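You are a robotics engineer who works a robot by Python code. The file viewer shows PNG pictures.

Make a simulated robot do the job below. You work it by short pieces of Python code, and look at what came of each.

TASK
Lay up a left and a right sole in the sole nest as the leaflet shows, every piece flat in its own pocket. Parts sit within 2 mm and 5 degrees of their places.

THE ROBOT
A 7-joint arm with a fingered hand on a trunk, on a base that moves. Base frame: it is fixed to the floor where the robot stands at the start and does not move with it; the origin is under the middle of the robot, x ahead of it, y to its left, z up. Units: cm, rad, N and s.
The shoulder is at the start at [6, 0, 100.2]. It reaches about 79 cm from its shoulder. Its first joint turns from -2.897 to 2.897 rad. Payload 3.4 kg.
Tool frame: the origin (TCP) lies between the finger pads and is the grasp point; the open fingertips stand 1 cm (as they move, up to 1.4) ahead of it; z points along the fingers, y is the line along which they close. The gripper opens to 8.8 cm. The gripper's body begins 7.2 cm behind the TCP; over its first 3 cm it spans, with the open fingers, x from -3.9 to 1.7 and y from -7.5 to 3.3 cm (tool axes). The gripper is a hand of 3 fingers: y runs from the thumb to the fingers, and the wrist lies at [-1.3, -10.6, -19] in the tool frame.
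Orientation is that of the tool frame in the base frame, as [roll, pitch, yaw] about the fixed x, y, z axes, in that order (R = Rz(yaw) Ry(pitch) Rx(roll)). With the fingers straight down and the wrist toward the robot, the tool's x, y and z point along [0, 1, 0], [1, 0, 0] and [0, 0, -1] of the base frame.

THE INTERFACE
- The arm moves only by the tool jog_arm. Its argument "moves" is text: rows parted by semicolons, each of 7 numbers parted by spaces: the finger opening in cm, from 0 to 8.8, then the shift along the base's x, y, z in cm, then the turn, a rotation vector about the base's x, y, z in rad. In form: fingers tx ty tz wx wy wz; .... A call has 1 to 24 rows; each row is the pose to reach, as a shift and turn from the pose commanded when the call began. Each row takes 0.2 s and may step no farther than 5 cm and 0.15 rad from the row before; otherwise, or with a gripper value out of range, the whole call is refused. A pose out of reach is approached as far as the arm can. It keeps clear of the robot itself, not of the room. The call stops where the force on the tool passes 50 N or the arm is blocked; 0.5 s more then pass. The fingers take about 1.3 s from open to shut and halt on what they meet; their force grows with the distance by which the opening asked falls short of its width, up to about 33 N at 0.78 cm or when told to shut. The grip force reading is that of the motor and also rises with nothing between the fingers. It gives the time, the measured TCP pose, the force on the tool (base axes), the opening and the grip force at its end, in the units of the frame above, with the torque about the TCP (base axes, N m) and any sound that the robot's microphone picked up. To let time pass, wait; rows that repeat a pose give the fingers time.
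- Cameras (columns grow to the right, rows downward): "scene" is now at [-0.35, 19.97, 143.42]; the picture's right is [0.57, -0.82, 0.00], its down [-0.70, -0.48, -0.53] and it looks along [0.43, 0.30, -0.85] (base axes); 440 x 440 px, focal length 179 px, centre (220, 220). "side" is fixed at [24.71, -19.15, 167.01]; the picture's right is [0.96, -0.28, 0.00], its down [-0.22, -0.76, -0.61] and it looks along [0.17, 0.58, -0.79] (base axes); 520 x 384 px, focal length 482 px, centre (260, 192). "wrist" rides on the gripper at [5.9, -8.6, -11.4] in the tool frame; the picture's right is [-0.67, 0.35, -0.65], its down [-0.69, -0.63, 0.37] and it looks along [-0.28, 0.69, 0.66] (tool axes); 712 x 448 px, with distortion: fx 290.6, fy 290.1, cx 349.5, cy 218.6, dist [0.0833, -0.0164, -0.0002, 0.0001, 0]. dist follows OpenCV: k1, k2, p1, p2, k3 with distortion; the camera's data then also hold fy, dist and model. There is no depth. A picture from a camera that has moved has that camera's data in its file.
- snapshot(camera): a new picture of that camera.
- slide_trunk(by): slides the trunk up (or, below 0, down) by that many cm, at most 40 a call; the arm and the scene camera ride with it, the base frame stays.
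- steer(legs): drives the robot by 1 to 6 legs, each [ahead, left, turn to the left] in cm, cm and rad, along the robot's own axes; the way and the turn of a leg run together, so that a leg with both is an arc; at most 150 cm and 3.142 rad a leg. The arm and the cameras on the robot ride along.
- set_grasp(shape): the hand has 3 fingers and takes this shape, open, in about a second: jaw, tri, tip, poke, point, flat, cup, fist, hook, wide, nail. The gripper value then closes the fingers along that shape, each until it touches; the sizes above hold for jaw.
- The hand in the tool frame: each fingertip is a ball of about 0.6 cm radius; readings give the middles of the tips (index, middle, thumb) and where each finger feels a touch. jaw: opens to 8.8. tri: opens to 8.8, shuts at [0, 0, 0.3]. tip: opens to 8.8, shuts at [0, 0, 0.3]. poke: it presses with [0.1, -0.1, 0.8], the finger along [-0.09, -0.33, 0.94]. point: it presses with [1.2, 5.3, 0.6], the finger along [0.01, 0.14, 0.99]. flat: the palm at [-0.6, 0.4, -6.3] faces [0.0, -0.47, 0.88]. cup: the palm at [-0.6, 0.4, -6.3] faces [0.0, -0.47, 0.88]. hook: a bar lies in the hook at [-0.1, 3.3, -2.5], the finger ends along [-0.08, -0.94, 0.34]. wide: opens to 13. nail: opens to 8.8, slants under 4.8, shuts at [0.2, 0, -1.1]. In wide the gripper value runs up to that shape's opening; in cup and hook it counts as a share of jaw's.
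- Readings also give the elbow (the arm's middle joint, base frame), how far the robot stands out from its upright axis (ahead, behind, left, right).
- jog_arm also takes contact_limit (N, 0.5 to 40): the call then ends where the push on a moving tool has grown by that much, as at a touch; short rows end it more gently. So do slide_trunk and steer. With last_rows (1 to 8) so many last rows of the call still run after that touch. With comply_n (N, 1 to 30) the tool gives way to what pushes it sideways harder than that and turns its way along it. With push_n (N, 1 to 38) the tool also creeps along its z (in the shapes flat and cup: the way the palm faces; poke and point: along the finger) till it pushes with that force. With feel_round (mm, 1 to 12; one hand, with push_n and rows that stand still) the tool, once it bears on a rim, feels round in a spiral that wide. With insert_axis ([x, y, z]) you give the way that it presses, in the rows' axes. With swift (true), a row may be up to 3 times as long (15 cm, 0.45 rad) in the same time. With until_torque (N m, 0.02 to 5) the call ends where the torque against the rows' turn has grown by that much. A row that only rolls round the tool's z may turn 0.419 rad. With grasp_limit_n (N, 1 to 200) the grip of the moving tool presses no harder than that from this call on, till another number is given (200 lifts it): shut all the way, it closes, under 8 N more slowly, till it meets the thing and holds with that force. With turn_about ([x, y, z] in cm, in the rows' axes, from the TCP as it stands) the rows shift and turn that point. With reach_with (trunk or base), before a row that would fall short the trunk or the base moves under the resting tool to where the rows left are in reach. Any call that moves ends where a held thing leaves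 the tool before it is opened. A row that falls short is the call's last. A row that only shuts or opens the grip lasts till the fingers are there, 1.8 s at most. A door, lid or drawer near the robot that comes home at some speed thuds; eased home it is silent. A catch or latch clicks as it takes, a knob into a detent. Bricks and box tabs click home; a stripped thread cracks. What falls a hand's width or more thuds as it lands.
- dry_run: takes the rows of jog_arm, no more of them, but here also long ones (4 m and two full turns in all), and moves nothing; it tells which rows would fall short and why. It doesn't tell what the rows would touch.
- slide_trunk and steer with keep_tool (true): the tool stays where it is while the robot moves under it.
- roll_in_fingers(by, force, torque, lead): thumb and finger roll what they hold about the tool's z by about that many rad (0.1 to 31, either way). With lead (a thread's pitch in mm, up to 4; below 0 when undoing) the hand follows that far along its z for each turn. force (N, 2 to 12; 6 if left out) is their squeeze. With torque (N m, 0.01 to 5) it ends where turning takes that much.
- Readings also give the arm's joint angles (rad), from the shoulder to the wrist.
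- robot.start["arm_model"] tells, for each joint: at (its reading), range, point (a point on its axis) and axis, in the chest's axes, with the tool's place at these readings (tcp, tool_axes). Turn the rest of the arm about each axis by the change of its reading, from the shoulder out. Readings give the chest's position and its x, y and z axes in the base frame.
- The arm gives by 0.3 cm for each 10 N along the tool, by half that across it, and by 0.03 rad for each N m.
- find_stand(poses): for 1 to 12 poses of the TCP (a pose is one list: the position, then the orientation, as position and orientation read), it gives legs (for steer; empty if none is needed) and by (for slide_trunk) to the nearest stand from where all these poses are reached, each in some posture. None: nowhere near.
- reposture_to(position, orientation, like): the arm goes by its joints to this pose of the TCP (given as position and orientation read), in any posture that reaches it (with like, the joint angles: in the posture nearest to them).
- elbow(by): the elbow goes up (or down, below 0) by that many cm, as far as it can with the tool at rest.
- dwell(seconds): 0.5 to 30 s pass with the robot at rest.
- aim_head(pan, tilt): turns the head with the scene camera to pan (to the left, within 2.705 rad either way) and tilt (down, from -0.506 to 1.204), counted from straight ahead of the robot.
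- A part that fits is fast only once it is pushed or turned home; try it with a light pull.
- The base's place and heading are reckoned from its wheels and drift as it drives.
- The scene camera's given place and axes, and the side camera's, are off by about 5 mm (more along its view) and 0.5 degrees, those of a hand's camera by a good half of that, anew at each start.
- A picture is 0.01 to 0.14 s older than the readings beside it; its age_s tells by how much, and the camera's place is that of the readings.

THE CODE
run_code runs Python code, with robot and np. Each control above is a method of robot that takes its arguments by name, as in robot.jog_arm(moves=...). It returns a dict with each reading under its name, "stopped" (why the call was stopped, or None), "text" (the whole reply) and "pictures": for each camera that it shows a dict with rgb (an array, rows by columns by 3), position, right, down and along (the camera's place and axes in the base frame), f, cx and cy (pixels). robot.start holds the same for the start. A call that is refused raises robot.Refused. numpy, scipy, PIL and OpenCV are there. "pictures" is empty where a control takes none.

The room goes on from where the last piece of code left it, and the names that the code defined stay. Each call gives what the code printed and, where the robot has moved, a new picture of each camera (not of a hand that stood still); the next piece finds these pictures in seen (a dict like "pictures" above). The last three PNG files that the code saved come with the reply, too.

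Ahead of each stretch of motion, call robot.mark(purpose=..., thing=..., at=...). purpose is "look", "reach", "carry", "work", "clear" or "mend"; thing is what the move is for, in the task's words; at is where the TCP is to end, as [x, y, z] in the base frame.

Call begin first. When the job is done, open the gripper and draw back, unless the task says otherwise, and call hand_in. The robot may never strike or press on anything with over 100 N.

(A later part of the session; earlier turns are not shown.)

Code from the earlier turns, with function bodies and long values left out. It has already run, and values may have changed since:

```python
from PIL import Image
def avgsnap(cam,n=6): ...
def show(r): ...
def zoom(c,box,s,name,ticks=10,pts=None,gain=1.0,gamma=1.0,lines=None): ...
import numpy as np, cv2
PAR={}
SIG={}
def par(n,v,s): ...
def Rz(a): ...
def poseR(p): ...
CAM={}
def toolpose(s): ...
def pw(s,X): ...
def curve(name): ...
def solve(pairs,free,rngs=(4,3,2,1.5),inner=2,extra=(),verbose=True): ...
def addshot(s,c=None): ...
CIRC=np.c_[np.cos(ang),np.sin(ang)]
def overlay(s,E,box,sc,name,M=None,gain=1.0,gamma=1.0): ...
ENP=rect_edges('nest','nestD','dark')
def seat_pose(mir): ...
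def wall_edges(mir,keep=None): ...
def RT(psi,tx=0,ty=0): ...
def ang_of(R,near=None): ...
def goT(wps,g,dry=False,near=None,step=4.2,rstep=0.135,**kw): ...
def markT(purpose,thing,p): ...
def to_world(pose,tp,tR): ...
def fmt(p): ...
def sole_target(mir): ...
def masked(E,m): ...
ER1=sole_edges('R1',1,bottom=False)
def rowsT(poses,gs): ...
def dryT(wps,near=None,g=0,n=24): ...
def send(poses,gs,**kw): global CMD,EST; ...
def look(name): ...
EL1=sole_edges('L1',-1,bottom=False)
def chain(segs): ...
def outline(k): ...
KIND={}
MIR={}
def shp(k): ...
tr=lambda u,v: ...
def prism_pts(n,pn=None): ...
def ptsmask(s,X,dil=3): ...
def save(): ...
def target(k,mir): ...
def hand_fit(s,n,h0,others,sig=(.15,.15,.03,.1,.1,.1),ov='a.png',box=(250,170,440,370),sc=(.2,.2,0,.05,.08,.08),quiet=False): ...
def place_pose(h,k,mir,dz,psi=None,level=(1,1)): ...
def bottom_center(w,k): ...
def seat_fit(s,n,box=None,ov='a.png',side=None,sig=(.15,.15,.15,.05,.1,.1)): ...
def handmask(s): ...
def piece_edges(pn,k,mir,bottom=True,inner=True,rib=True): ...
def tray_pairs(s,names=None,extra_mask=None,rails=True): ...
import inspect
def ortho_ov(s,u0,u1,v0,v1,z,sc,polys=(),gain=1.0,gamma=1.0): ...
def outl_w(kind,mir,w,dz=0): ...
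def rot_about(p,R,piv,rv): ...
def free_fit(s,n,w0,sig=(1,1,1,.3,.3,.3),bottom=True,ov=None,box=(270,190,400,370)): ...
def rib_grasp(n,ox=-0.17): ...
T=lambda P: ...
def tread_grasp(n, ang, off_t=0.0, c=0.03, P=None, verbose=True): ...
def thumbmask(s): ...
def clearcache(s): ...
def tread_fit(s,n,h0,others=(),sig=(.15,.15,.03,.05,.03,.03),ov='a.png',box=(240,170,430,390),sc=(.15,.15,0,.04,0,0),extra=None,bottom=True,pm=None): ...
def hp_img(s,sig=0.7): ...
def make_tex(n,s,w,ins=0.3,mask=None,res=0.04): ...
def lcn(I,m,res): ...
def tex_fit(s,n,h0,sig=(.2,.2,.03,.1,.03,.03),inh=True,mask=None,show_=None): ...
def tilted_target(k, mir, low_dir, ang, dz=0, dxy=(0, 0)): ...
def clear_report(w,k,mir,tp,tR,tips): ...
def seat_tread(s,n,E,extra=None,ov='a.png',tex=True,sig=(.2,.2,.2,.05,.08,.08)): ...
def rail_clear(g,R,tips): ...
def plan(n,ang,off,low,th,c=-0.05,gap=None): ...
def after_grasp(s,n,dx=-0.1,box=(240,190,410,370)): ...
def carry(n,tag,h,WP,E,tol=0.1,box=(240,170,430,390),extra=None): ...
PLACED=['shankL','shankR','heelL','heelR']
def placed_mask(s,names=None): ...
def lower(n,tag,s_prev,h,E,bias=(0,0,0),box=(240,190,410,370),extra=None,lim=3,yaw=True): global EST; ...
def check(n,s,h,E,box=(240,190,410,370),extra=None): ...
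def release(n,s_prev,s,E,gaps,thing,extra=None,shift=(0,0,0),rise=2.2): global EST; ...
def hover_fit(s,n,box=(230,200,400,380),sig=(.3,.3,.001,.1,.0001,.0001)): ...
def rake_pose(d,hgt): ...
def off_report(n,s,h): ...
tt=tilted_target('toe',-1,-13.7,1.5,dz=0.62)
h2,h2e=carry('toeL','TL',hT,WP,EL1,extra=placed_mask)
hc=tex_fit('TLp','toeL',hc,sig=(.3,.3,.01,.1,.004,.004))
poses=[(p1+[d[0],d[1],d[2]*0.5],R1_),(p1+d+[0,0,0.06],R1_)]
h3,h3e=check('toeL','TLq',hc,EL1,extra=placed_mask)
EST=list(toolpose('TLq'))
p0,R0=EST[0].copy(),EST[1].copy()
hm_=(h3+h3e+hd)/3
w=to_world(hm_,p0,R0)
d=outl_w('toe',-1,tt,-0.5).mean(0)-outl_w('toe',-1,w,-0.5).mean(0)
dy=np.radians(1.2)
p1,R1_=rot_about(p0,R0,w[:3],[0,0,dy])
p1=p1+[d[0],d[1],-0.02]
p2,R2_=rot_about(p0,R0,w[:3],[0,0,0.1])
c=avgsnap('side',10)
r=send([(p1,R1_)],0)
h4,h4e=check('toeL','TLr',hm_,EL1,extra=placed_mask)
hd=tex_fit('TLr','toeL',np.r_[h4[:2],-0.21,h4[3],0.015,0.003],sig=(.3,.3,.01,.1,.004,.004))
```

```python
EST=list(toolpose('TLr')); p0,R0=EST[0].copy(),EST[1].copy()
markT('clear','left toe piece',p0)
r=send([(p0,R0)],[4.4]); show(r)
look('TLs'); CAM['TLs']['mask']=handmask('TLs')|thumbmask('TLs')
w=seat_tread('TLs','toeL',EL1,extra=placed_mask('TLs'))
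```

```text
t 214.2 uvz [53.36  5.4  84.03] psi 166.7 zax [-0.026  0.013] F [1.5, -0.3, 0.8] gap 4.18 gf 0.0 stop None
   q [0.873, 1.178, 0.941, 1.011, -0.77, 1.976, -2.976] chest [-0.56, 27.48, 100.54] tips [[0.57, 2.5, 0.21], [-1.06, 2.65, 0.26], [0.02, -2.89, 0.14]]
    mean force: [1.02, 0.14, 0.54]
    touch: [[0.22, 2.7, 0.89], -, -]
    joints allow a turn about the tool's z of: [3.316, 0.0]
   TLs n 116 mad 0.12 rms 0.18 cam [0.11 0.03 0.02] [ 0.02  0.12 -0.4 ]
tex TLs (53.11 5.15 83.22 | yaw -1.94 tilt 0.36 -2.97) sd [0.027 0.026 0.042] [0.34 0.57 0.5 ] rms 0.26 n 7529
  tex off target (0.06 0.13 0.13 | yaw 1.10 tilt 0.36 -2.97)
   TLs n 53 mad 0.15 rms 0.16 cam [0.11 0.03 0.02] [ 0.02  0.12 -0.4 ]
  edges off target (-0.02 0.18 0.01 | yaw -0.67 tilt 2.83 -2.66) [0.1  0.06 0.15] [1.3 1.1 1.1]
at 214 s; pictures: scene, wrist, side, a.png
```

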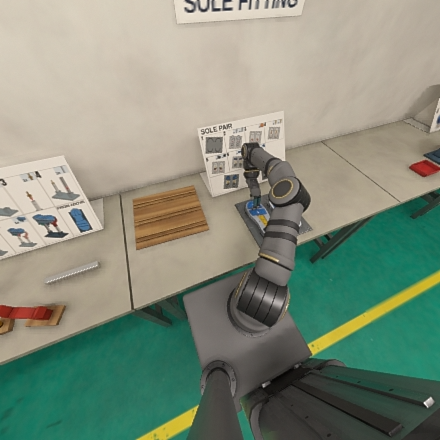

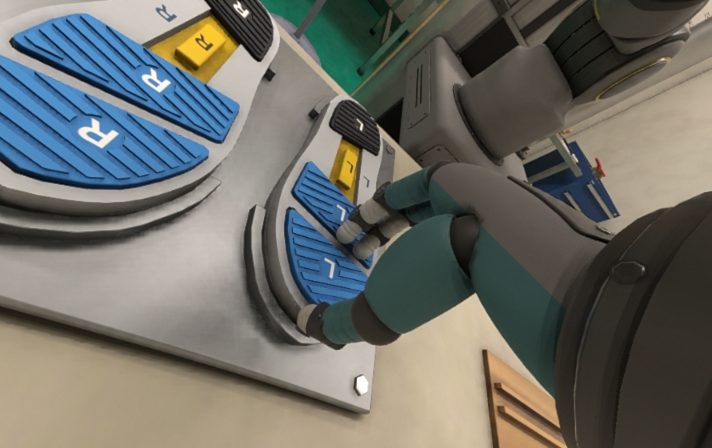

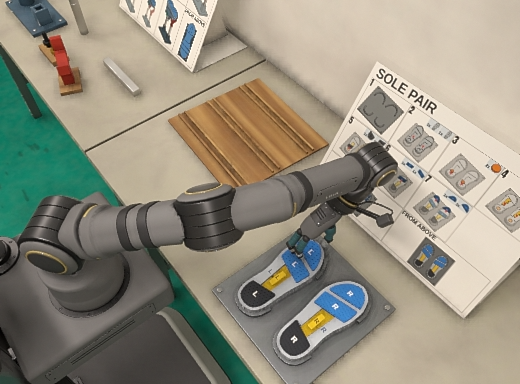

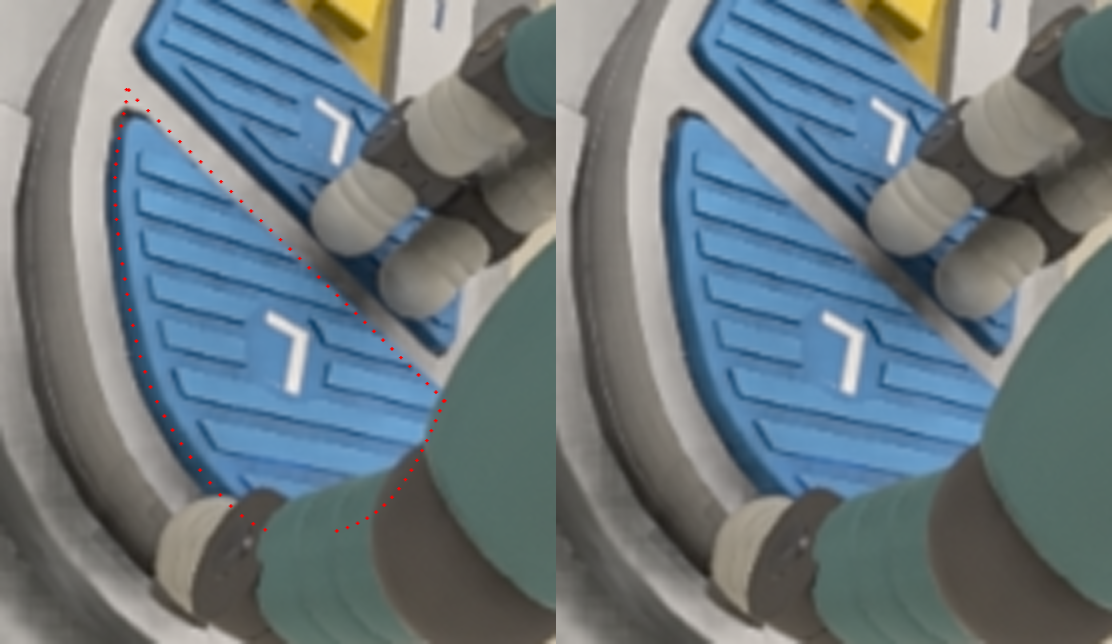

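```python
s='TLs'; t=target('toe',-1); S=PAR['L1']
w=tex_fit(s,'toeL',t+[.06,.13,.13,.02,0,-.05],sig=(.3,.3,.03,.1,.03,.03),inh=False,mask=CAM[s]['mask']); print(fmt(w-t))
O=outl_w('toe',-1,w,-0.5); T0=outl_w('toe',-1,t,-0.5); N=np.vstack([b for a,b in outline('toe')])*[1,-1]; N=np.c_[N,np.zeros(len(N))]@poseR(t).T; e=((O-T0)*N).sum(1)
for i in range(0,len(O),6): print(T0[i,:2].round(1),'over',e[i].round(2),'z',(O[i,2]-82.91).round(2))
tp,tR=toolpose(s); tipsL=np.array([[.55,2.6,.3],[-1.0,2.68,.3],[0.02,-2.89,.22]]); B=tipsL@tR.T+tp; print(B.round(2),(B[:,2]-82.91).round(2))
EST=[tp,tR]; ay=tR[:,1].copy(); ay[2]=0; ay/=np.linalg.norm(ay); print(ay)
ax=np.cross(ay,[0,0,1.])
for ang in (2.5,4):
    pa,Ra=rot_about(tp,tR,B[2],ax*np.radians(ang)); print(((tipsL@Ra.T+pa)[:,2]-82.91).round(2),ang_of(Ra))
    print(robot.dry_run(moves=rowsT([(pa,Ra),(pa+ay*0.5,Ra)],[4.4]*2))['text'][:150])
print('thumb to edge',np.linalg.norm(outl_w('toe',-1,w,0)[:,:2]-B[2,:2],axis=1).min())
```

```text
tex TLs (53.11 5.15 83.22 | yaw -1.89 tilt 0.27 -3.04) sd [0.016 0.017 0.025] [0.34 0.55 0.4 ] rms 0.26 n 7202
(0.06 0.13 0.13 | yaw 1.15 tilt 0.27 -3.04)
[50.6  1.7] over -0.13 z -0.33
[50.9  2.9] over -0.11 z -0.31
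[51.2  4.1] over -0.08 z -0.29
[51.5  5.4] over -0.06 z -0.27
[51.8  6.6] over -0.03 z -0.25
[52.1  7.8] over -0.01 z -0.23
[52.7  8.3] over 0.13 z -0.2
[53.8  7.9] over 0.15 z -0.14
[54.8  7.1] over 0.14 z -0.09
[55.4  6. ] over 0.11 z -0.07
[55.3  4.8] over 0.02 z -0.07
[54.7  3.8] over -0.01 z -0.11
[53.8  3. ] over -0.06 z -0.16
[52.7  2.3] over -0.05 z -0.22
[51.6  1.9] over -0.07 z -0.28
[[50.8   5.38 83.77]
 [51.09  6.91 83.79]
 [56.26  4.6  83.69]] [0.86 0.88 0.78]
[-0.971  0.237  0.   ]
[1.1  1.12 0.78] [166.272  -4.263  -0.425]
every row is in reach
fingertips at the last pose, as now bent (base frame): [[44.4, 24.1, 84.0], [44.1, 25.5, 84.0], [49.6, 25.4, 83.7]]
[1.25 1.27 0.78] [166.267  -5.763  -0.424]
every row is in reach
fingertips at the last pose, as now bent (base frame): [[44.4, 24.1, 84.2], [44.1, 25.5, 84.2], [49.6, 25.4, 83.7]]
thumb to edge 1.000262703337395
at 214 s; pictures: scene, wrist, side
```

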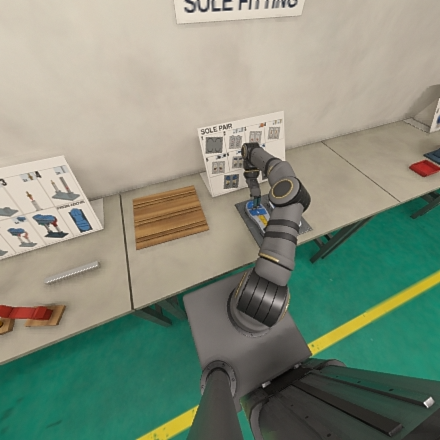

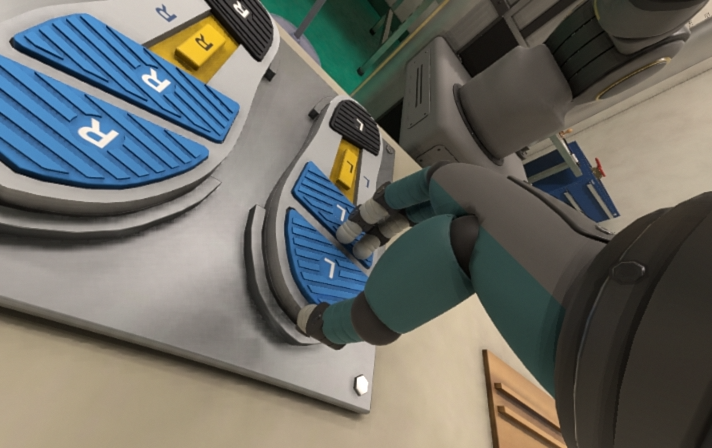

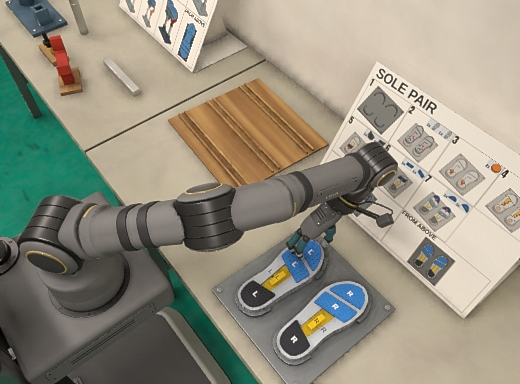

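```python
EST=list(toolpose('TLs')); tp,tR=EST[0].copy(),EST[1].copy()
pa,Ra=rot_about(tp,tR,B[2],ax*np.radians(3.0))
i=np.argmin(np.linalg.norm(T0[:,:2]-[55.2,6.5],axis=1)); c0=T0[i].copy(); n0=N[i]/np.linalg.norm(N[i]); c0[2]=82.91; print(c0,np.degrees(np.arctan2(n0[1],n0[0])))
th=lambda q:q-Ra@tipsL[2]
pts=[np.array([56.4,5.5,83.72]),c0+n0*0.95+[0,0,0.78],c0+n0*0.6+[0,0,0.77],c0+n0*0.3+[0,0,0.77]]
poses=[(th(q),Ra) for q in pts]; print([p.round(2) for p,_ in poses])
dr=robot.dry_run(moves=rowsT(poses,[4.4]*4))['text']; print(dr[:100])
if dr.startswith('every'):
    markT('mend','left toe piece',poses[-1][0])
    r=send(poses[:2],4.4); r=send(poses[2:],4.4,contact_limit=3); show(r)
    look('TLt'); CAM['TLt']['mask']=handmask('TLt')|thumbmask('TLt')
    w=seat_tread('TLt','toeL',EL1,extra=placed_mask('TLt')); tp,tR=toolpose('TLt'); Bn=tipsL@tR.T+tp; print('thumb d',((Bn[2]-c0)@n0).round(2),'h',(Bn[:,2]-82.91).round(2))
```

```text
[55.206  6.41  82.91 ] 25.685567663223075
[array([53.62,  6.2 , 84.18]), array([53.29,  7.52, 84.15]), array([52.97,  7.37, 84.14]), array([52.7 ,  7.24, 84.14])]
every row is in reach
fingertips at the last pose, as now bent (base frame): [[43.4, 25.6, 84.1], [4
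t 216.1 uvz [52.37  7.26 84.23] psi 166.6 zax [-0.076  0.022] F [0.6, 0.0, 0.6] gap 4.45 gf 0.1 stop None
   q [0.826, 1.114, 0.838, 1.065, -0.649, 1.969, -2.964] chest [-0.47, 27.49, 100.06] tips [[0.58, 2.79, 0.35], [-0.98, 2.76, 0.27], [0.02, -2.89, 0.14]]
    joints allow a turn about the tool's z of: [3.142, 0.0]
   TLt n 130 mad 0.12 rms 0.13 cam [ 0.26  0.02 -0.03] [ 0.06  0.05 -0.39]
tex TLt (52.93 5.01 83.07 | yaw -2.60 tilt -1.01 -0.66) sd [0.024 0.019 0.038] [0.33 0.57 0.47] rms 0.25 n 8615
  tex off target (-0.12 -0.01 -0.02 | yaw 0.44 tilt -1.01 -0.66)
   TLt n 65 mad 0.12 rms 0.17 cam [ 0.26  0.02 -0.03] [ 0.06  0.05 -0.39]
  edges off target (-0.11 -0.00 -0.02 | yaw -0.00 tilt -0.11 -0.18) [0.03 0.02 0.05] [0.5 0.5 0.4]
thumb d 0.24 h [1.23 1.24 0.87]
at 216 s; pictures: scene, wrist, side, a.png
```

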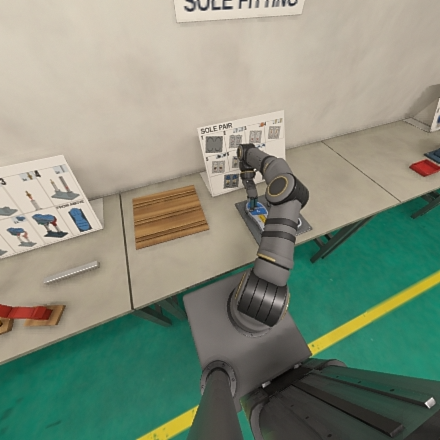

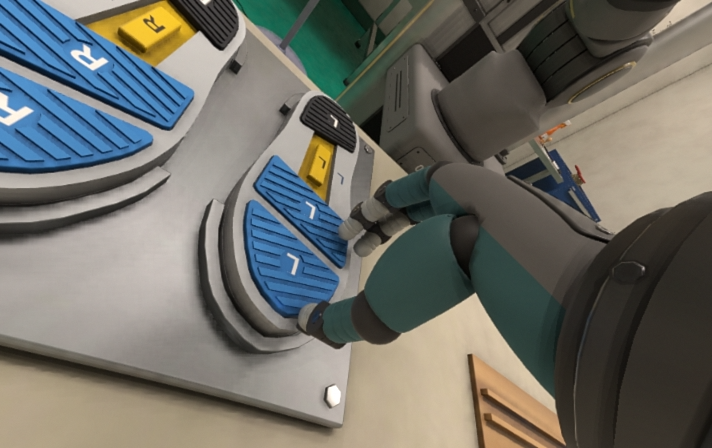

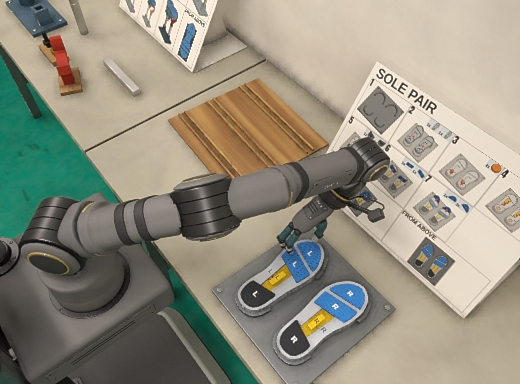

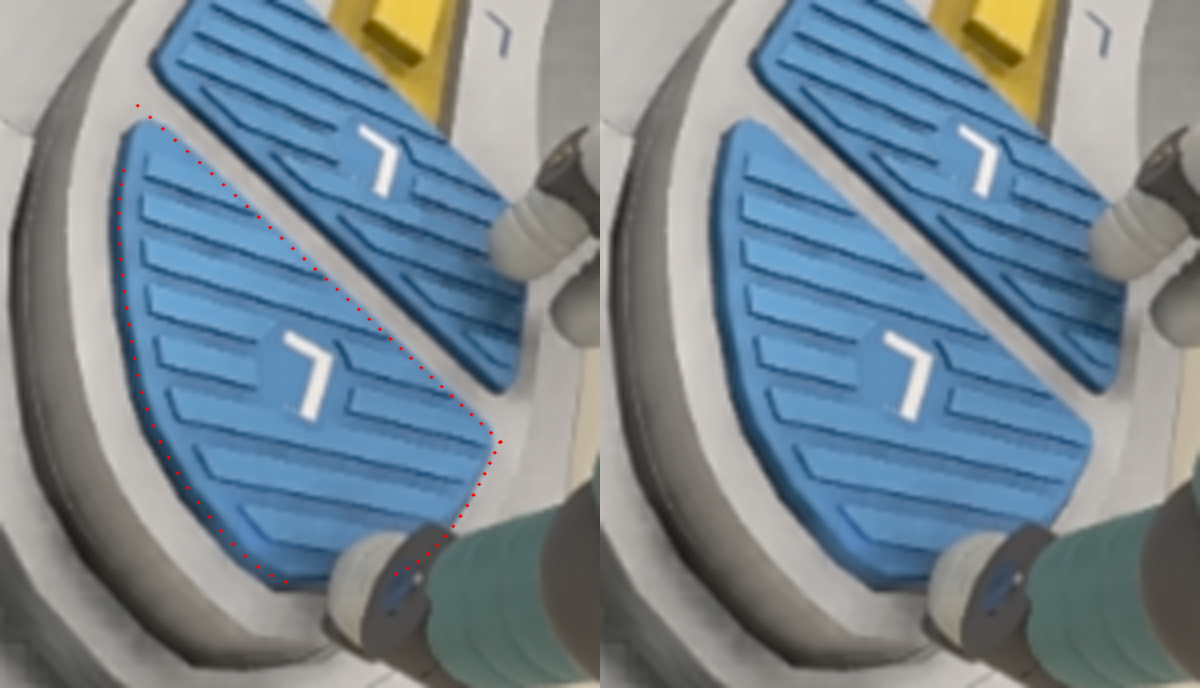

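```python
PLACED.append('toeL'); save()
oo=curve('out')[0]
def sole_pts(nm,m): S=PAR[nm]; return np.c_[oo*[1,m],np.zeros(len(oo))]@poseR(S).T+S[:3]
XS=np.vstack([sole_pts('R1',1),sole_pts('L1',-1)]); hm=handmask('FRh')|thumbmask('FRh')
c0_=CAM['TLt']; keep=(c0_['p0'].copy(),c0_['R0'].copy(),PAR['cam_TLt'].copy()); PAR['cam_TLt'][:]=0; out=[]
for u in (42,45,48,51):
  for v in (12,15,18,21):
    for z in (90,93,96):
      for psi in (120,135,150,165):
        c0_['p0']=np.array([u,v,z],float); c0_['R0']=RT(psi); uv=pw('TLt',XS); ins=(uv[:,0]>8)&(uv[:,0]<704)&(uv[:,1]>8)&(uv[:,1]<440)
        vis=ins.copy(); vis[ins]=~hm[uv[ins,1].astype(int),uv[ins,0].astype(int)]; out.append((vis.mean().round(2),u,v,z,psi))
c0_['p0'],c0_['R0']=keep[0],keep[1]; PAR['cam_TLt'][:]=keep[2]
print(sorted(out,key=lambda x:(-x[0],x[3]))[:25])
```

```text
[(np.float64(0.73), 51, 12, 96, 165), (np.float64(0.68), 51, 12, 93, 165), (np.float64(0.67), 48, 12, 96, 165), (np.float64(0.66), 48, 12, 93, 165), (np.float64(0.65), 51, 12, 90, 165), (np.float64(0.63), 48, 12, 90, 165), (np.float64(0.57), 51, 12, 93, 150), (np.float64(0.57), 51, 12, 96, 150), (np.float64(0.57), 51, 15, 96, 165), (np.float64(0.55), 51, 12, 90, 150), (np.float64(0.53), 51, 15, 93, 165), (np.float64(0.5), 51, 12, 90, 135), (np.float64(0.5), 51, 12, 93, 135), (np.float64(0.5), 51, 12, 96, 135), (np.float64(0.48), 51, 15, 90, 165), (np.float64(0.47), 45, 12, 96, 165), (np.float64(0.47), 48, 12, 96, 150), (np.float64(0.47), 48, 15, 96, 165), (np.float64(0.46), 45, 12, 93, 165), (np.float64(0.45), 45, 12, 90, 165), (np.float64(0.45), 48, 15, 93, 165), (np.float64(0.44), 48, 12, 90, 150), (np.float64(0.44), 48, 12, 93, 150), (np.float64(0.41), 48, 15, 90, 165), (np.float64(0.41), 48, 12, 96, 135)]
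at 216 s; pictures: none, as the robot has not moved
```

```python
EST=list(toolpose('TLt')); p0,R0=EST[0].copy(),EST[1].copy(); a0=ang_of(R0); a0[0]%=360
WP=[(p0+[0.1,0.05,1.2],*a0),(p0+[-0.8,0.4,4.5],a0[0]-2,-2,0),(np.array([49,8.5,95]),160,0,0)]
if dryT(WP):
    markT('clear','left toe piece',WP[-1][0])
    r=goT(WP,lambda i,n:min(8.8,4.4+1.6*i))
    look('Z1'); CAM['Z1']['mask']=handmask('Z1')|thumbmask('Z1')
    c=avgsnap('side',12); addshot('Z2',c); PAR['cam_Z2'][:]=PAR['cam_S1']
    Image.fromarray(zoom(c,(205,215,405,384),6,None,ticks=0,gamma=0.9)).save('a.png')
    Image.fromarray(zoom(CAM['Z1'],(0,0,420,448),2,None,ticks=0,gamma=0.85)).save('b.png')
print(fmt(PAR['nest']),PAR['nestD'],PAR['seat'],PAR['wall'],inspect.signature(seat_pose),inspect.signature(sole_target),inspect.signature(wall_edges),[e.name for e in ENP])
```

```text
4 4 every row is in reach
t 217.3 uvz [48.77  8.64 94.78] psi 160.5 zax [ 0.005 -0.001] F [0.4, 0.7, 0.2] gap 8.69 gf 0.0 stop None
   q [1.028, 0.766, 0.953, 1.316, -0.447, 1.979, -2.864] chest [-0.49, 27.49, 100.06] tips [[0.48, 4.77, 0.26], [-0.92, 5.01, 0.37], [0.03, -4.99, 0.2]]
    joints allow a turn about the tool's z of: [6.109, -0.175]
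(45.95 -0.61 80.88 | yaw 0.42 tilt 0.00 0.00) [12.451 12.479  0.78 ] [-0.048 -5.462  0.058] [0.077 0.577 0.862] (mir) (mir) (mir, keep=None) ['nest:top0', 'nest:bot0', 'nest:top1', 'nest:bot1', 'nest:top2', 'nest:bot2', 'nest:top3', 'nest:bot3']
at 217 s; pictures: scene, wrist, side, a.png, b.png
```

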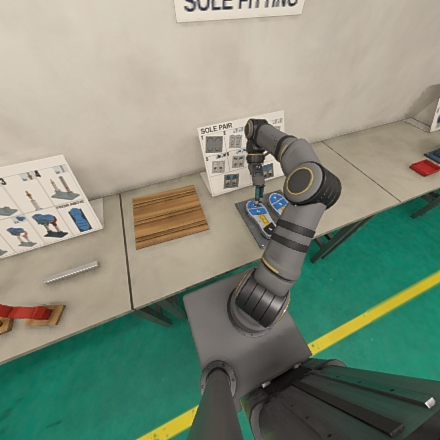

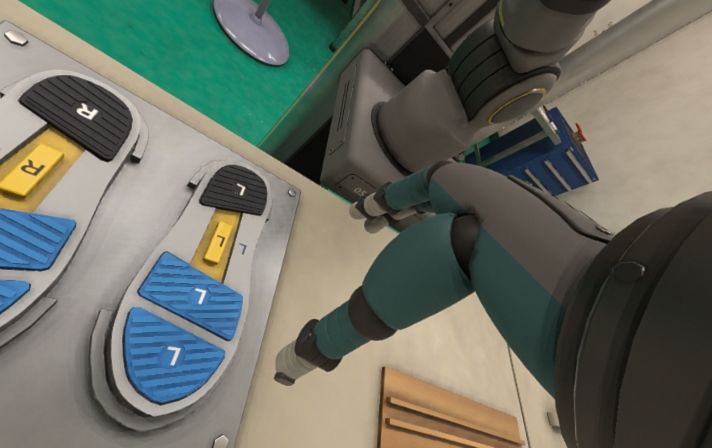

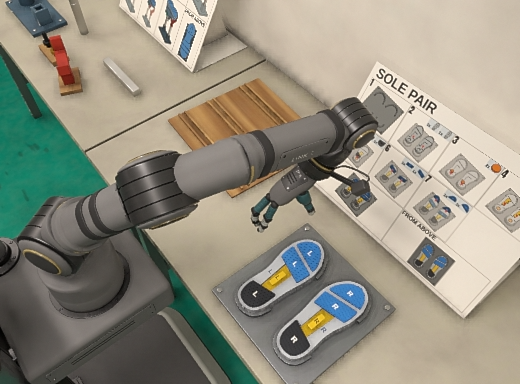

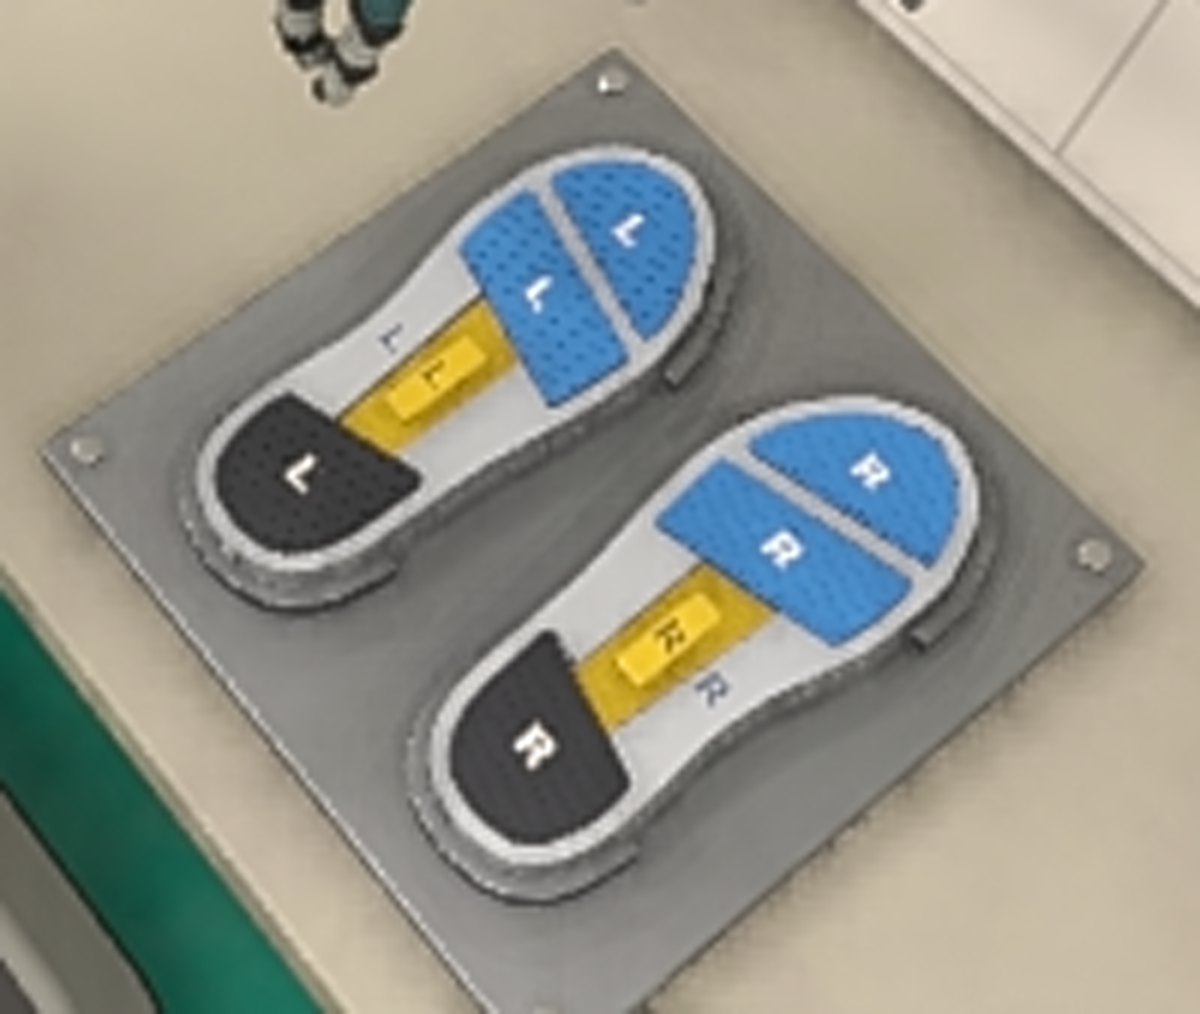

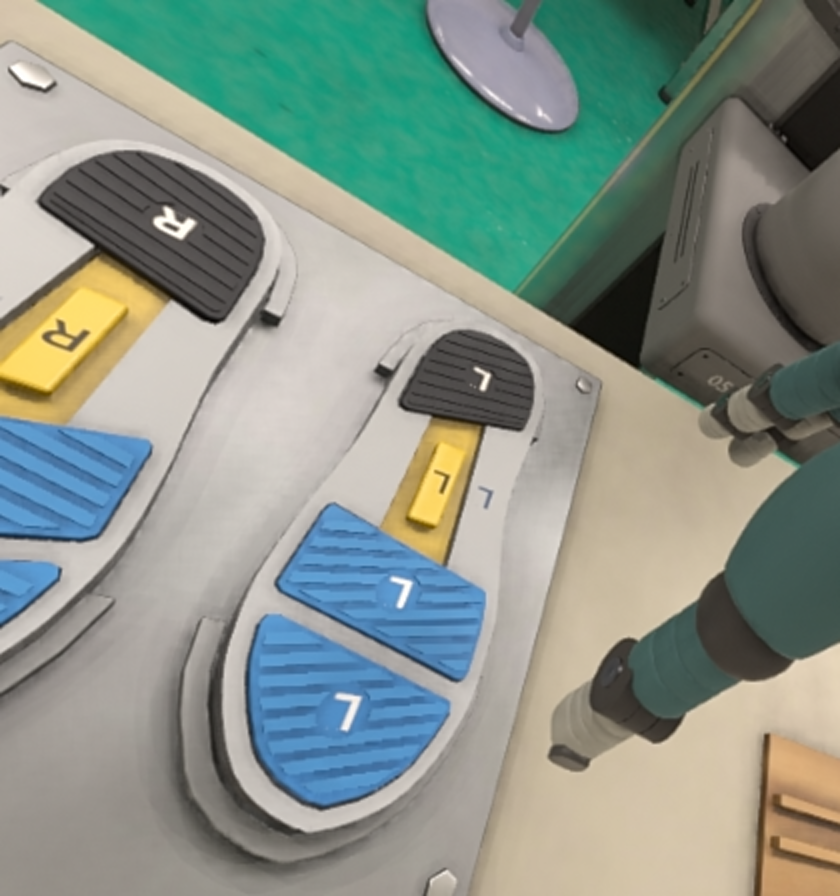

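```python
print('seat R',fmt(seat_pose(1)),'seat L',fmt(seat_pose(-1)))
print('R1',fmt(PAR['R1']),'L1',fmt(PAR['L1']))
old={k:PAR[k].copy() for k in('R1','L1')}; olds={k:SIG[k].copy() for k in('R1','L1')}
EW=wall_edges(1)+wall_edges(-1)
so=lambda E:[e for e in E if e.name.endswith((':out',':s1',':s2'))]
PAR['cam_Z1'][:]=0
pairs=[]
for s in ('Z1','TLt','Z2'):
    pm=placed_mask(s) if s!='Z2' else None
    sm=(ptsmask(s,np.vstack([sole_pts('R1',1),sole_pts('R1',1)-[0,0,2]]),1)|ptsmask(s,np.vstack([sole_pts('L1',-1),sole_pts('L1',-1)-[0,0,2]]),1))
    top=ptsmask(s,sole_pts('R1',1),2)|ptsmask(s,sole_pts('L1',-1),2)
    pairs+=[(s,e) for e in masked(ENP,sm)]
    if s!='Z2': pairs+=[(s,e) for e in masked(EW,top)]
    Es=so(ER1)+so(EL1); pairs+=[(s,e) for e in (masked(Es,pm) if pm is not None else [e for e in Es if e.name.endswith(':out')])]
for k in('R1','L1'): par(k,old[k],[.3,.3,.01,.02,.001,.001])
M,sd=solve(pairs,['cam_Z1','cam_TLt','cam_Z2','R1','L1'],rngs=(4,3,2,1.5))
for k,m in(('R1',1),('L1',-1)): print(k,fmt(PAR[k]),'moved',fmt(PAR[k]-old[k]),'off seat',fmt(PAR[k]-seat_pose(m)),sd[k][:2])
overlay('Z1',ENP+EW+so(ER1)+so(EL1),(0,0,330,448),3,'a.png',M,gamma=0.85)
```

```text
seat R (45.94 -6.08 80.88 | yaw 3.76 tilt 0.00 0.00) seat L (45.86 4.85 80.88 | yaw -2.91 tilt 0.00 0.00)
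R1 (45.97 -6.09 82.91 | yaw 4.07 tilt 0.01 0.01) L1 (45.91 4.93 82.91 | yaw -3.04 tilt -0.00 -0.00)
   Z1 n 518 mad 0.20 rms 0.34 cam [ 0.05 -0.    0.04] [-0.01  0.01  0.04]
   TLt n 424 mad 0.17 rms 0.26 cam [ 0.11  0.03 -0.05] [-0.    0.17  0.06]
   Z2 n 574 mad 0.15 rms 0.14 cam [ 0.22 -0.01 -0.71] [0.14 0.42 0.25]
R1 (45.87 -6.05 82.91 | yaw 4.14 tilt -0.02 0.06) moved (-0.11 0.04 0.00 | yaw 0.08 tilt -0.02 0.05) off seat (-0.07 0.02 2.03 | yaw 0.39 tilt -0.02 0.05) [0.008 0.004]
L1 (45.77 4.89 82.89 | yaw -2.56 tilt 0.04 0.08) moved (-0.14 -0.04 -0.01 | yaw 0.48 tilt 0.04 0.08) off seat (-0.09 0.05 2.01 | yaw 0.36 tilt 0.04 0.08) [0.004 0.004]
at 217 s; pictures: a.png
```

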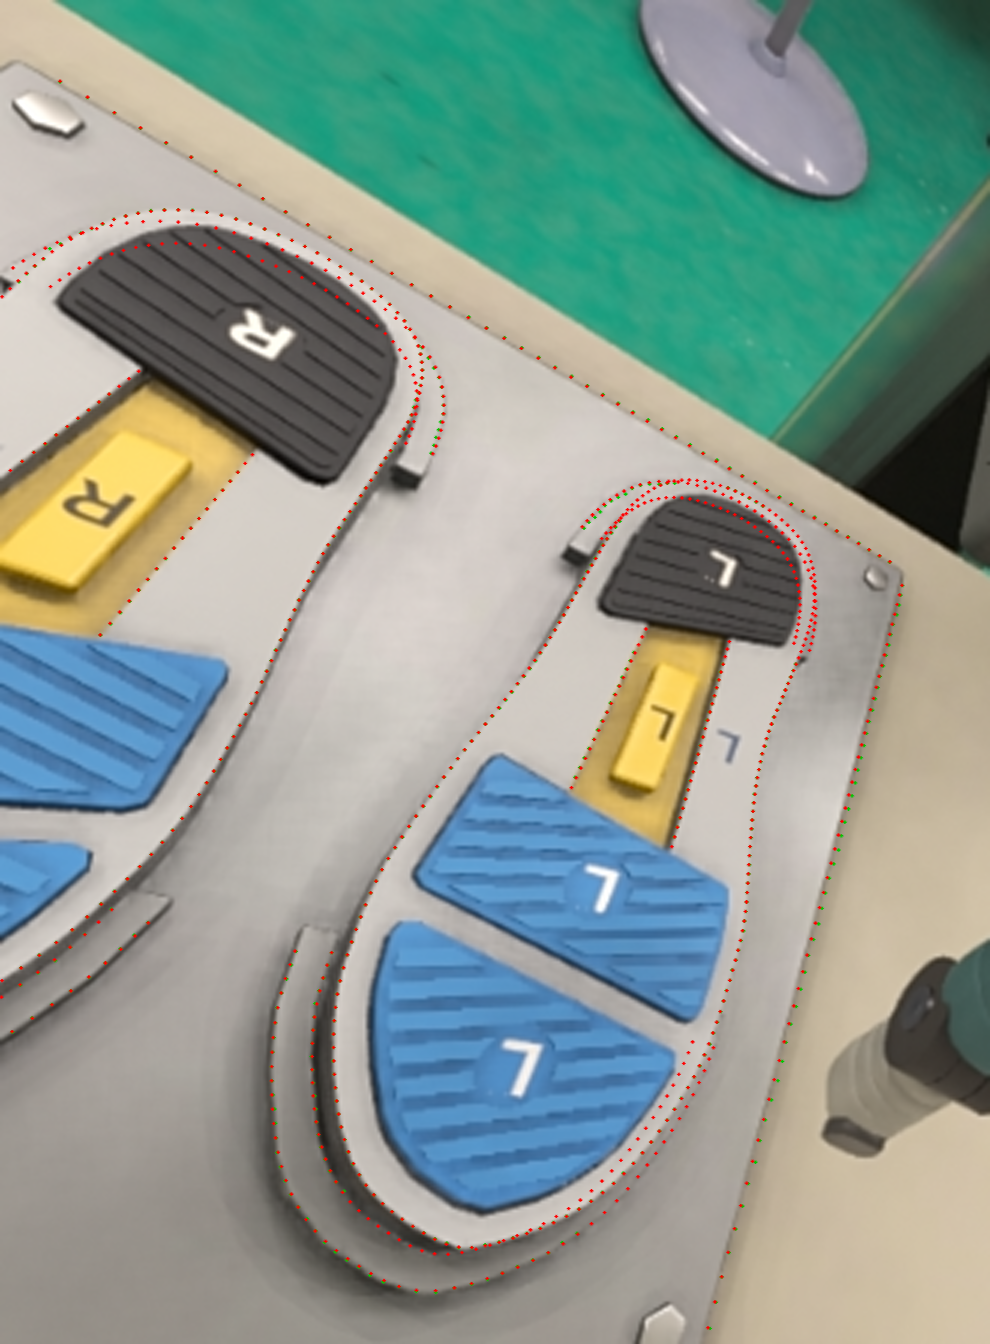

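```python
def nominal(k,m):
    key='R1' if m>0 else 'L1'; keep=PAR[key].copy(); sp_=seat_pose(m); PAR[key][:]=[sp_[0],sp_[1],82.91,sp_[3],0,0]; t=target(k,m); PAR[key][:]=keep; return t
RES={}
for n in ['heelL','foreL','toeL','heelR','foreR','toeR']:
    k=KIND[n]; m=MIR[n]; t=target(k,m); pn=n+'_z'; par(pn,t,[.15,.15,.15,.04,.05,.05]); E=piece_edges(pn,k,m,bottom=False)
    pairs=[(s,e) for s in('Z1','TLt') for e in E]+[('Z2',e) for e in E if ':top' in e.name]
    M,sd=solve(pairs,[pn],rngs=(2.5,2,1.5),verbose=False); RES[n]=PAR[pn].copy()
    print(n,len(M),'vs pocket',fmt(PAR[pn]-t),' vs nest',(PAR[pn]-nominal(k,m))[:2].round(2),'sd',sd[pn][:3].round(3),np.degrees(sd[pn][3:]).round(1))
```

```text
heelL 6 vs pocket (-0.01 -0.03 -0.02 | yaw 0.18 tilt 1.17 -0.16)  vs nest [-0.1  -0.02] sd [0.013 0.01  0.011] [0.4 0.3 0.2]
foreL 7 vs pocket (-0.03 0.01 -0.00 | yaw 0.48 tilt 0.09 -0.04)  vs nest [-0.12  0.07] sd [0.007 0.01  0.01 ] [0.2 0.3 0.2]
toeL 6 vs pocket (-0.10 -0.00 -0.01 | yaw 0.01 tilt -0.20 0.02)  vs nest [-0.19  0.09] sd [0.004 0.008 0.01 ] [0.1 0.2 0.2]
heelR 6 vs pocket (-0.04 0.03 0.00 | yaw 1.40 tilt -1.63 -0.58)  vs nest [-0.12  0.01] sd [0.011 0.008 0.012] [0.3 0.3 0.2]
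foreR 5 vs pocket (-0.09 -0.05 -0.01 | yaw -0.74 tilt 0.16 -0.01)  vs nest [-0.16 -0.01] sd [0.012 0.031 0.01 ] [0.3 0.3 0.1]
toeR 4 vs pocket (-0.12 -0.01 -0.06 | yaw -0.51 tilt 0.53 0.37)  vs nest [-0.2   0.06] sd [0.013 0.011 0.018] [0.3 0.3 0.4]
at 217 s; pictures: none, as the robot has not moved
```

```python
new={k:PAR[k].copy() for k in('R1','L1')}
# shanks: rib position now, against the left shank as seen centred in SRp
def rib_fit(n,shots,t):
    pn=n+'_z'; par(pn,t,[.2,.2,.001,.03,.0001,.0001]); E=[e for e in piece_edges(pn,'shank',MIR[n],bottom=False) if ':rib' in e.name]
    M,sd=solve([(s,e) for s in shots for e in E],[pn],rngs=(2.5,2,1.5),verbose=False); return PAR[pn]-t
for n in('shankL','shankR'): print(n,'now',fmt(rib_fit(n,['Z1','TLt'],target('shank',MIR[n]))))
for k in new: PAR[k][:]=old[k]
def recam(s,E,extra=None):
    solve([(s,e) for e in masked(E,placed_mask(s) if extra is None else extra)],['cam_'+s],rngs=(4,3,2,1.5),verbose=False)
sv=PAR['cam_SRp'].copy(); solve([('SRp',e) for e in EL1 if not e.name.endswith(('s3','s4'))],['cam_SRp'],rngs=(4,3,2,1.5),verbose=False)
print('shankL when centred',fmt(rib_fit('shankL',['SRp'],target('shank',-1)))); PAR['cam_SRp'][:]=sv
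print('pad r',PAR['padr'],'hole',PAR['hole'])
ims=[]
for s,m in(('SLq',-1),('SLp',-1),('SRq',1),('SRp',1)):
    t=target('pad',m); cir=np.c_[CIRC*PAR['padr'][0],np.zeros(len(CIRC))]+t[:3]
    ims.append(ortho_ov(s,t[0]-2,t[0]+2,t[1]-2,t[1]+2,t[2],90,[(cir,'blue')]))
Image.fromarray(np.hstack(ims)).save('a.png')
for k in new: PAR[k][:]=new[k]
ims=[]
for n in('shankL','shankR'):
    t=target('shank',MIR[n]); x,y,a,b,h,an=PAR['rib']; q=np.linspace(-1,1,9); Q=np.array([[a*i,b*j] for i in q for j in(-1,1)]+[[a*i,b*j] for i in(-1,1) for j in q])@Rz(an)[:2,:2].T+[x,y]
    Q=np.c_[Q*[1,MIR[n]],np.full(len(Q),h)]@poseR(t).T+t[:3]
    for s in('Z1','TLt'): ims.append(ortho_ov(s,t[0]-3,t[0]+3,t[1]-1.7,t[1]+1.7,t[2]+h,100,[(Q,'red')]))
Image.fromarray(np.hstack(ims)).save('b.png')
```

```text
shankL now (0.13 -0.09 -0.00 | yaw -0.22 tilt -0.00 -0.00)
shankR now (0.05 0.06 -0.00 | yaw 0.41 tilt 0.00 -0.00)
shankL when centred (-0.09 -0.10 -0.00 | yaw 0.05 tilt -0.00 0.00)
pad r [1.29] hole [-7.412  0.29   1.363]
at 217 s; pictures: a.png, b.png
```

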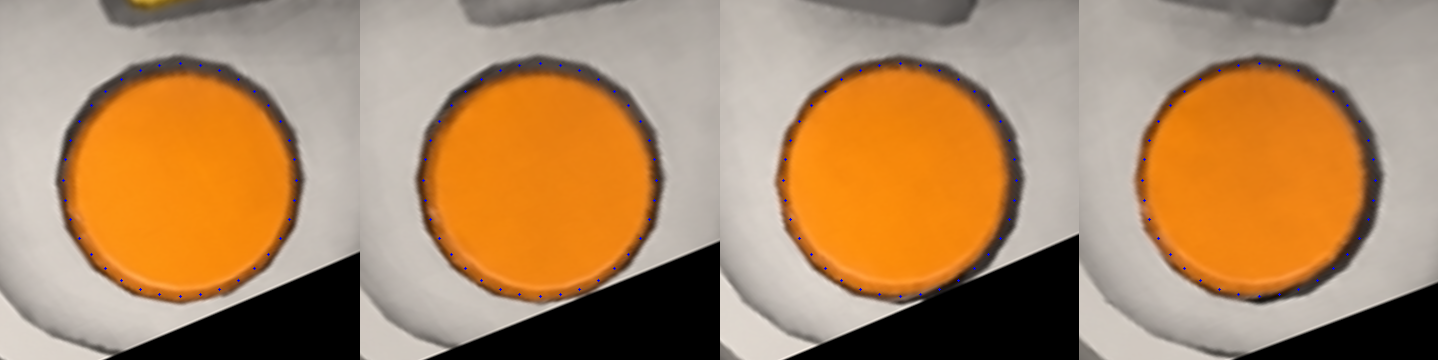

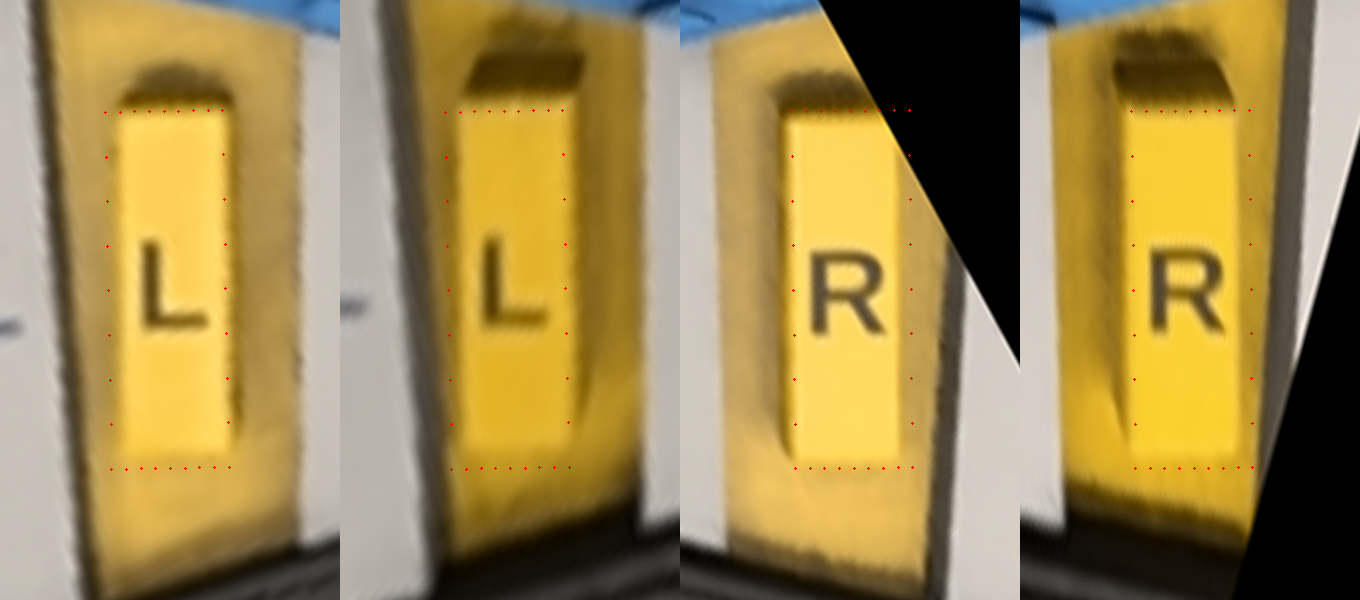

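```python
tipsW=np.array([[.5,4.85,.22],[-.9,5.0,.33],[0,-5.0,.15]])
def dense(P):
    P=np.vstack([P,P[:1]]); t=np.linspace(0,len(P)-1,len(P)*8); return np.c_[[np.interp(t,np.arange(len(P)),P[:,j]) for j in range(2)]].T
OR_,OL_=dense(sole_pts('R1',1)),dense(sole_pts('L1',-1))
def touch_u(q,O,r=0.55):
    dv=O[:,1]-q[1]; ok=np.abs(dv)<r; return (O[ok,0]-np.sqrt(r*r-dv[ok]**2)).min()-q[0]
vc=-0.65
for psi in np.arange(80,92,0.5):
    B=tipsW@RT(psi).T+[34,vc,0]; du=[touch_u(B[0],OL_),touch_u(B[1],OL_),touch_u(B[2],OR_)]
    if abs(du[1]-du[2])<0.06: print(psi,np.round(du,2),B[:,:2].round(1).tolist()); psiP=psi; uP=34+(du[1]+du[2])/2
print(psiP,uP)
q0=np.array([uP-0.45,vc,82.95])
EST=list(toolpose('Z1'))
WP=[(np.array([41.5,3.5,90.0]),122,0,0),(q0+[0.6,0.3,3.2],psiP+4,0,0),(q0+[0,0,1.5],psiP,0,0)]
if dryT(WP):
    markT('mend','both midsoles',q0)
    r=goT(WP,8.8)
    look('P1'); CAM['P1']['mask']=handmask('P1')|thumbmask('P1')
    def nest_pairs(s):
        sm=(ptsmask(s,np.vstack([sole_pts('R1',1),sole_pts('R1',1)-[0,0,2]]),1)|ptsmask(s,np.vstack([sole_pts('L1',-1),sole_pts('L1',-1)-[0,0,2]]),1))
        top=ptsmask(s,sole_pts('R1',1),2)|ptsmask(s,sole_pts('L1',-1),2)
        return [(s,e) for e in masked(ENP,sm)+masked(EW,top)]
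    M,sd=solve(nest_pairs('P1')+[('P1',e) for e in masked(so(ER1)+so(EL1),placed_mask('P1'))],['cam_P1'],rngs=(5,3,2,1.5)); print(toolpose('P1')[0],ang_of(toolpose('P1')[1]))
    overlay('P1',ENP+EW+so(ER1)+so(EL1),(150,100,600,448),2,'a.png',M,gamma=0.85)
```

```text
Traceback (most recent call last):
  File "code143", line 11, in <module>
    print(psiP,uP)
          ^^^^
NameError: name 'psiP' is not defined
at 217 s; pictures: none, as the robot has not moved
```

```python
for psi in np.arange(88,101,1.0):
    B=tipsW@RT(psi).T+[34,vc,0]; du=[touch_u(B[0],OL_),touch_u(B[1],OL_),touch_u(B[2],OR_)]
    print(psi,np.round(du,2),B[:,:2].round(1).tolist())
print(OR_[OR_[:,0].argmin()],OL_[OL_[:,0].argmin()])
```

```text
88.0 [1.67 0.24 1.59] [[33.7, 4.2], [35.1, 4.3], [33.8, -5.6]]
89.0 [1.75 0.33 1.51] [[33.6, 4.2], [35.0, 4.3], [33.9, -5.6]]
90.0 [1.84 0.41 1.42] [[33.5, 4.2], [34.9, 4.4], [34.0, -5.6]]
91.0 [1.93 0.5  1.33] [[33.4, 4.2], [34.8, 4.4], [34.1, -5.6]]
92.0 [2.01 0.58 1.24] [[33.3, 4.2], [34.7, 4.4], [34.2, -5.6]]
93.0 [2.1  0.67 1.16] [[33.2, 4.2], [34.6, 4.4], [34.3, -5.6]]
94.0 [2.19 0.76 1.07] [[33.2, 4.2], [34.5, 4.4], [34.3, -5.6]]
95.0 [2.27 0.84 0.99] [[33.1, 4.1], [34.5, 4.4], [34.4, -5.6]]
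96.0 [2.36 0.93 0.9 ] [[33.0, 4.1], [34.4, 4.4], [34.5, -5.6]]
97.0 [2.45 1.02 0.81] [[32.9, 4.1], [34.3, 4.4], [34.6, -5.6]]
98.0 [2.53 1.11 0.73] [[32.8, 4.1], [34.2, 4.4], [34.7, -5.6]]
99.0 [2.62 1.19 0.65] [[32.7, 4.1], [34.1, 4.4], [34.8, -5.6]]
100.0 [2.71 1.28 0.56] [[32.7, 4.0], [34.0, 4.4], [34.9, -5.6]]
[35.902 -6.32 ] [35.8    5.124]
at 217 s; pictures: none, as the robot has not moved
```

```python
psiP=95.8; uP=34.92; q0=np.array([uP-0.45,vc,82.95])
EST=list(toolpose('Z1'))
WP=[(np.array([41.5,3.5,90.0]),126,0,0),(q0+[0.6,0.3,3.2],psiP+4,0,0),(q0+[0,0,1.5],psiP,0,0)]
def nest_pairs(s):
    sm=(ptsmask(s,np.vstack([sole_pts('R1',1),sole_pts('R1',1)-[0,0,2]]),1)|ptsmask(s,np.vstack([sole_pts('L1',-1),sole_pts('L1',-1)-[0,0,2]]),1))
    top=ptsmask(s,sole_pts('R1',1),2)|ptsmask(s,sole_pts('L1',-1),2)
    return [(s,e) for e in masked(ENP,sm)+masked(EW,top)]
if dryT(WP):
    markT('mend','both midsoles',q0)
    r=goT(WP,8.8)
    look('P1'); CAM['P1']['mask']=handmask('P1')|thumbmask('P1')
    M,sd=solve(nest_pairs('P1')+[('P1',e) for e in masked(so(ER1)+so(EL1),placed_mask('P1'))],['cam_P1'],rngs=(5,3,2,1.5)); print(toolpose('P1')[0],ang_of(toolpose('P1')[1]))
    overlay('P1',ENP+EW+so(ER1)+so(EL1),(150,100,600,448),2,'a.png',M,gamma=0.85)
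```

```text
10 10 every row is in reach
t 220.6 uvz [34.35 -0.56 84.58] psi 96.0 zax [0.    0.007] F [-0.8, -0.7, -0.6] gap 8.7 gf 0.1 stop None
   q [1.642, 0.675, 0.731, 1.723, -0.094, 1.463, -2.527] chest [-0.52, 27.45, 100.09] tips [[0.48, 4.71, 0.32], [-0.9, 4.98, 0.29], [0.03, -4.99, 0.12]]
    joints allow a turn about the tool's z of: [2.269, -1.396]
   P1 n 201 mad 0.19 rms 0.36 cam [0.03 0.03 0.03] [-0.14  0.18  0.03]
[34.341 -0.706 84.569] [96.061 -0.258  0.062]
at 221 s; pictures: scene, wrist, side, a.png
```

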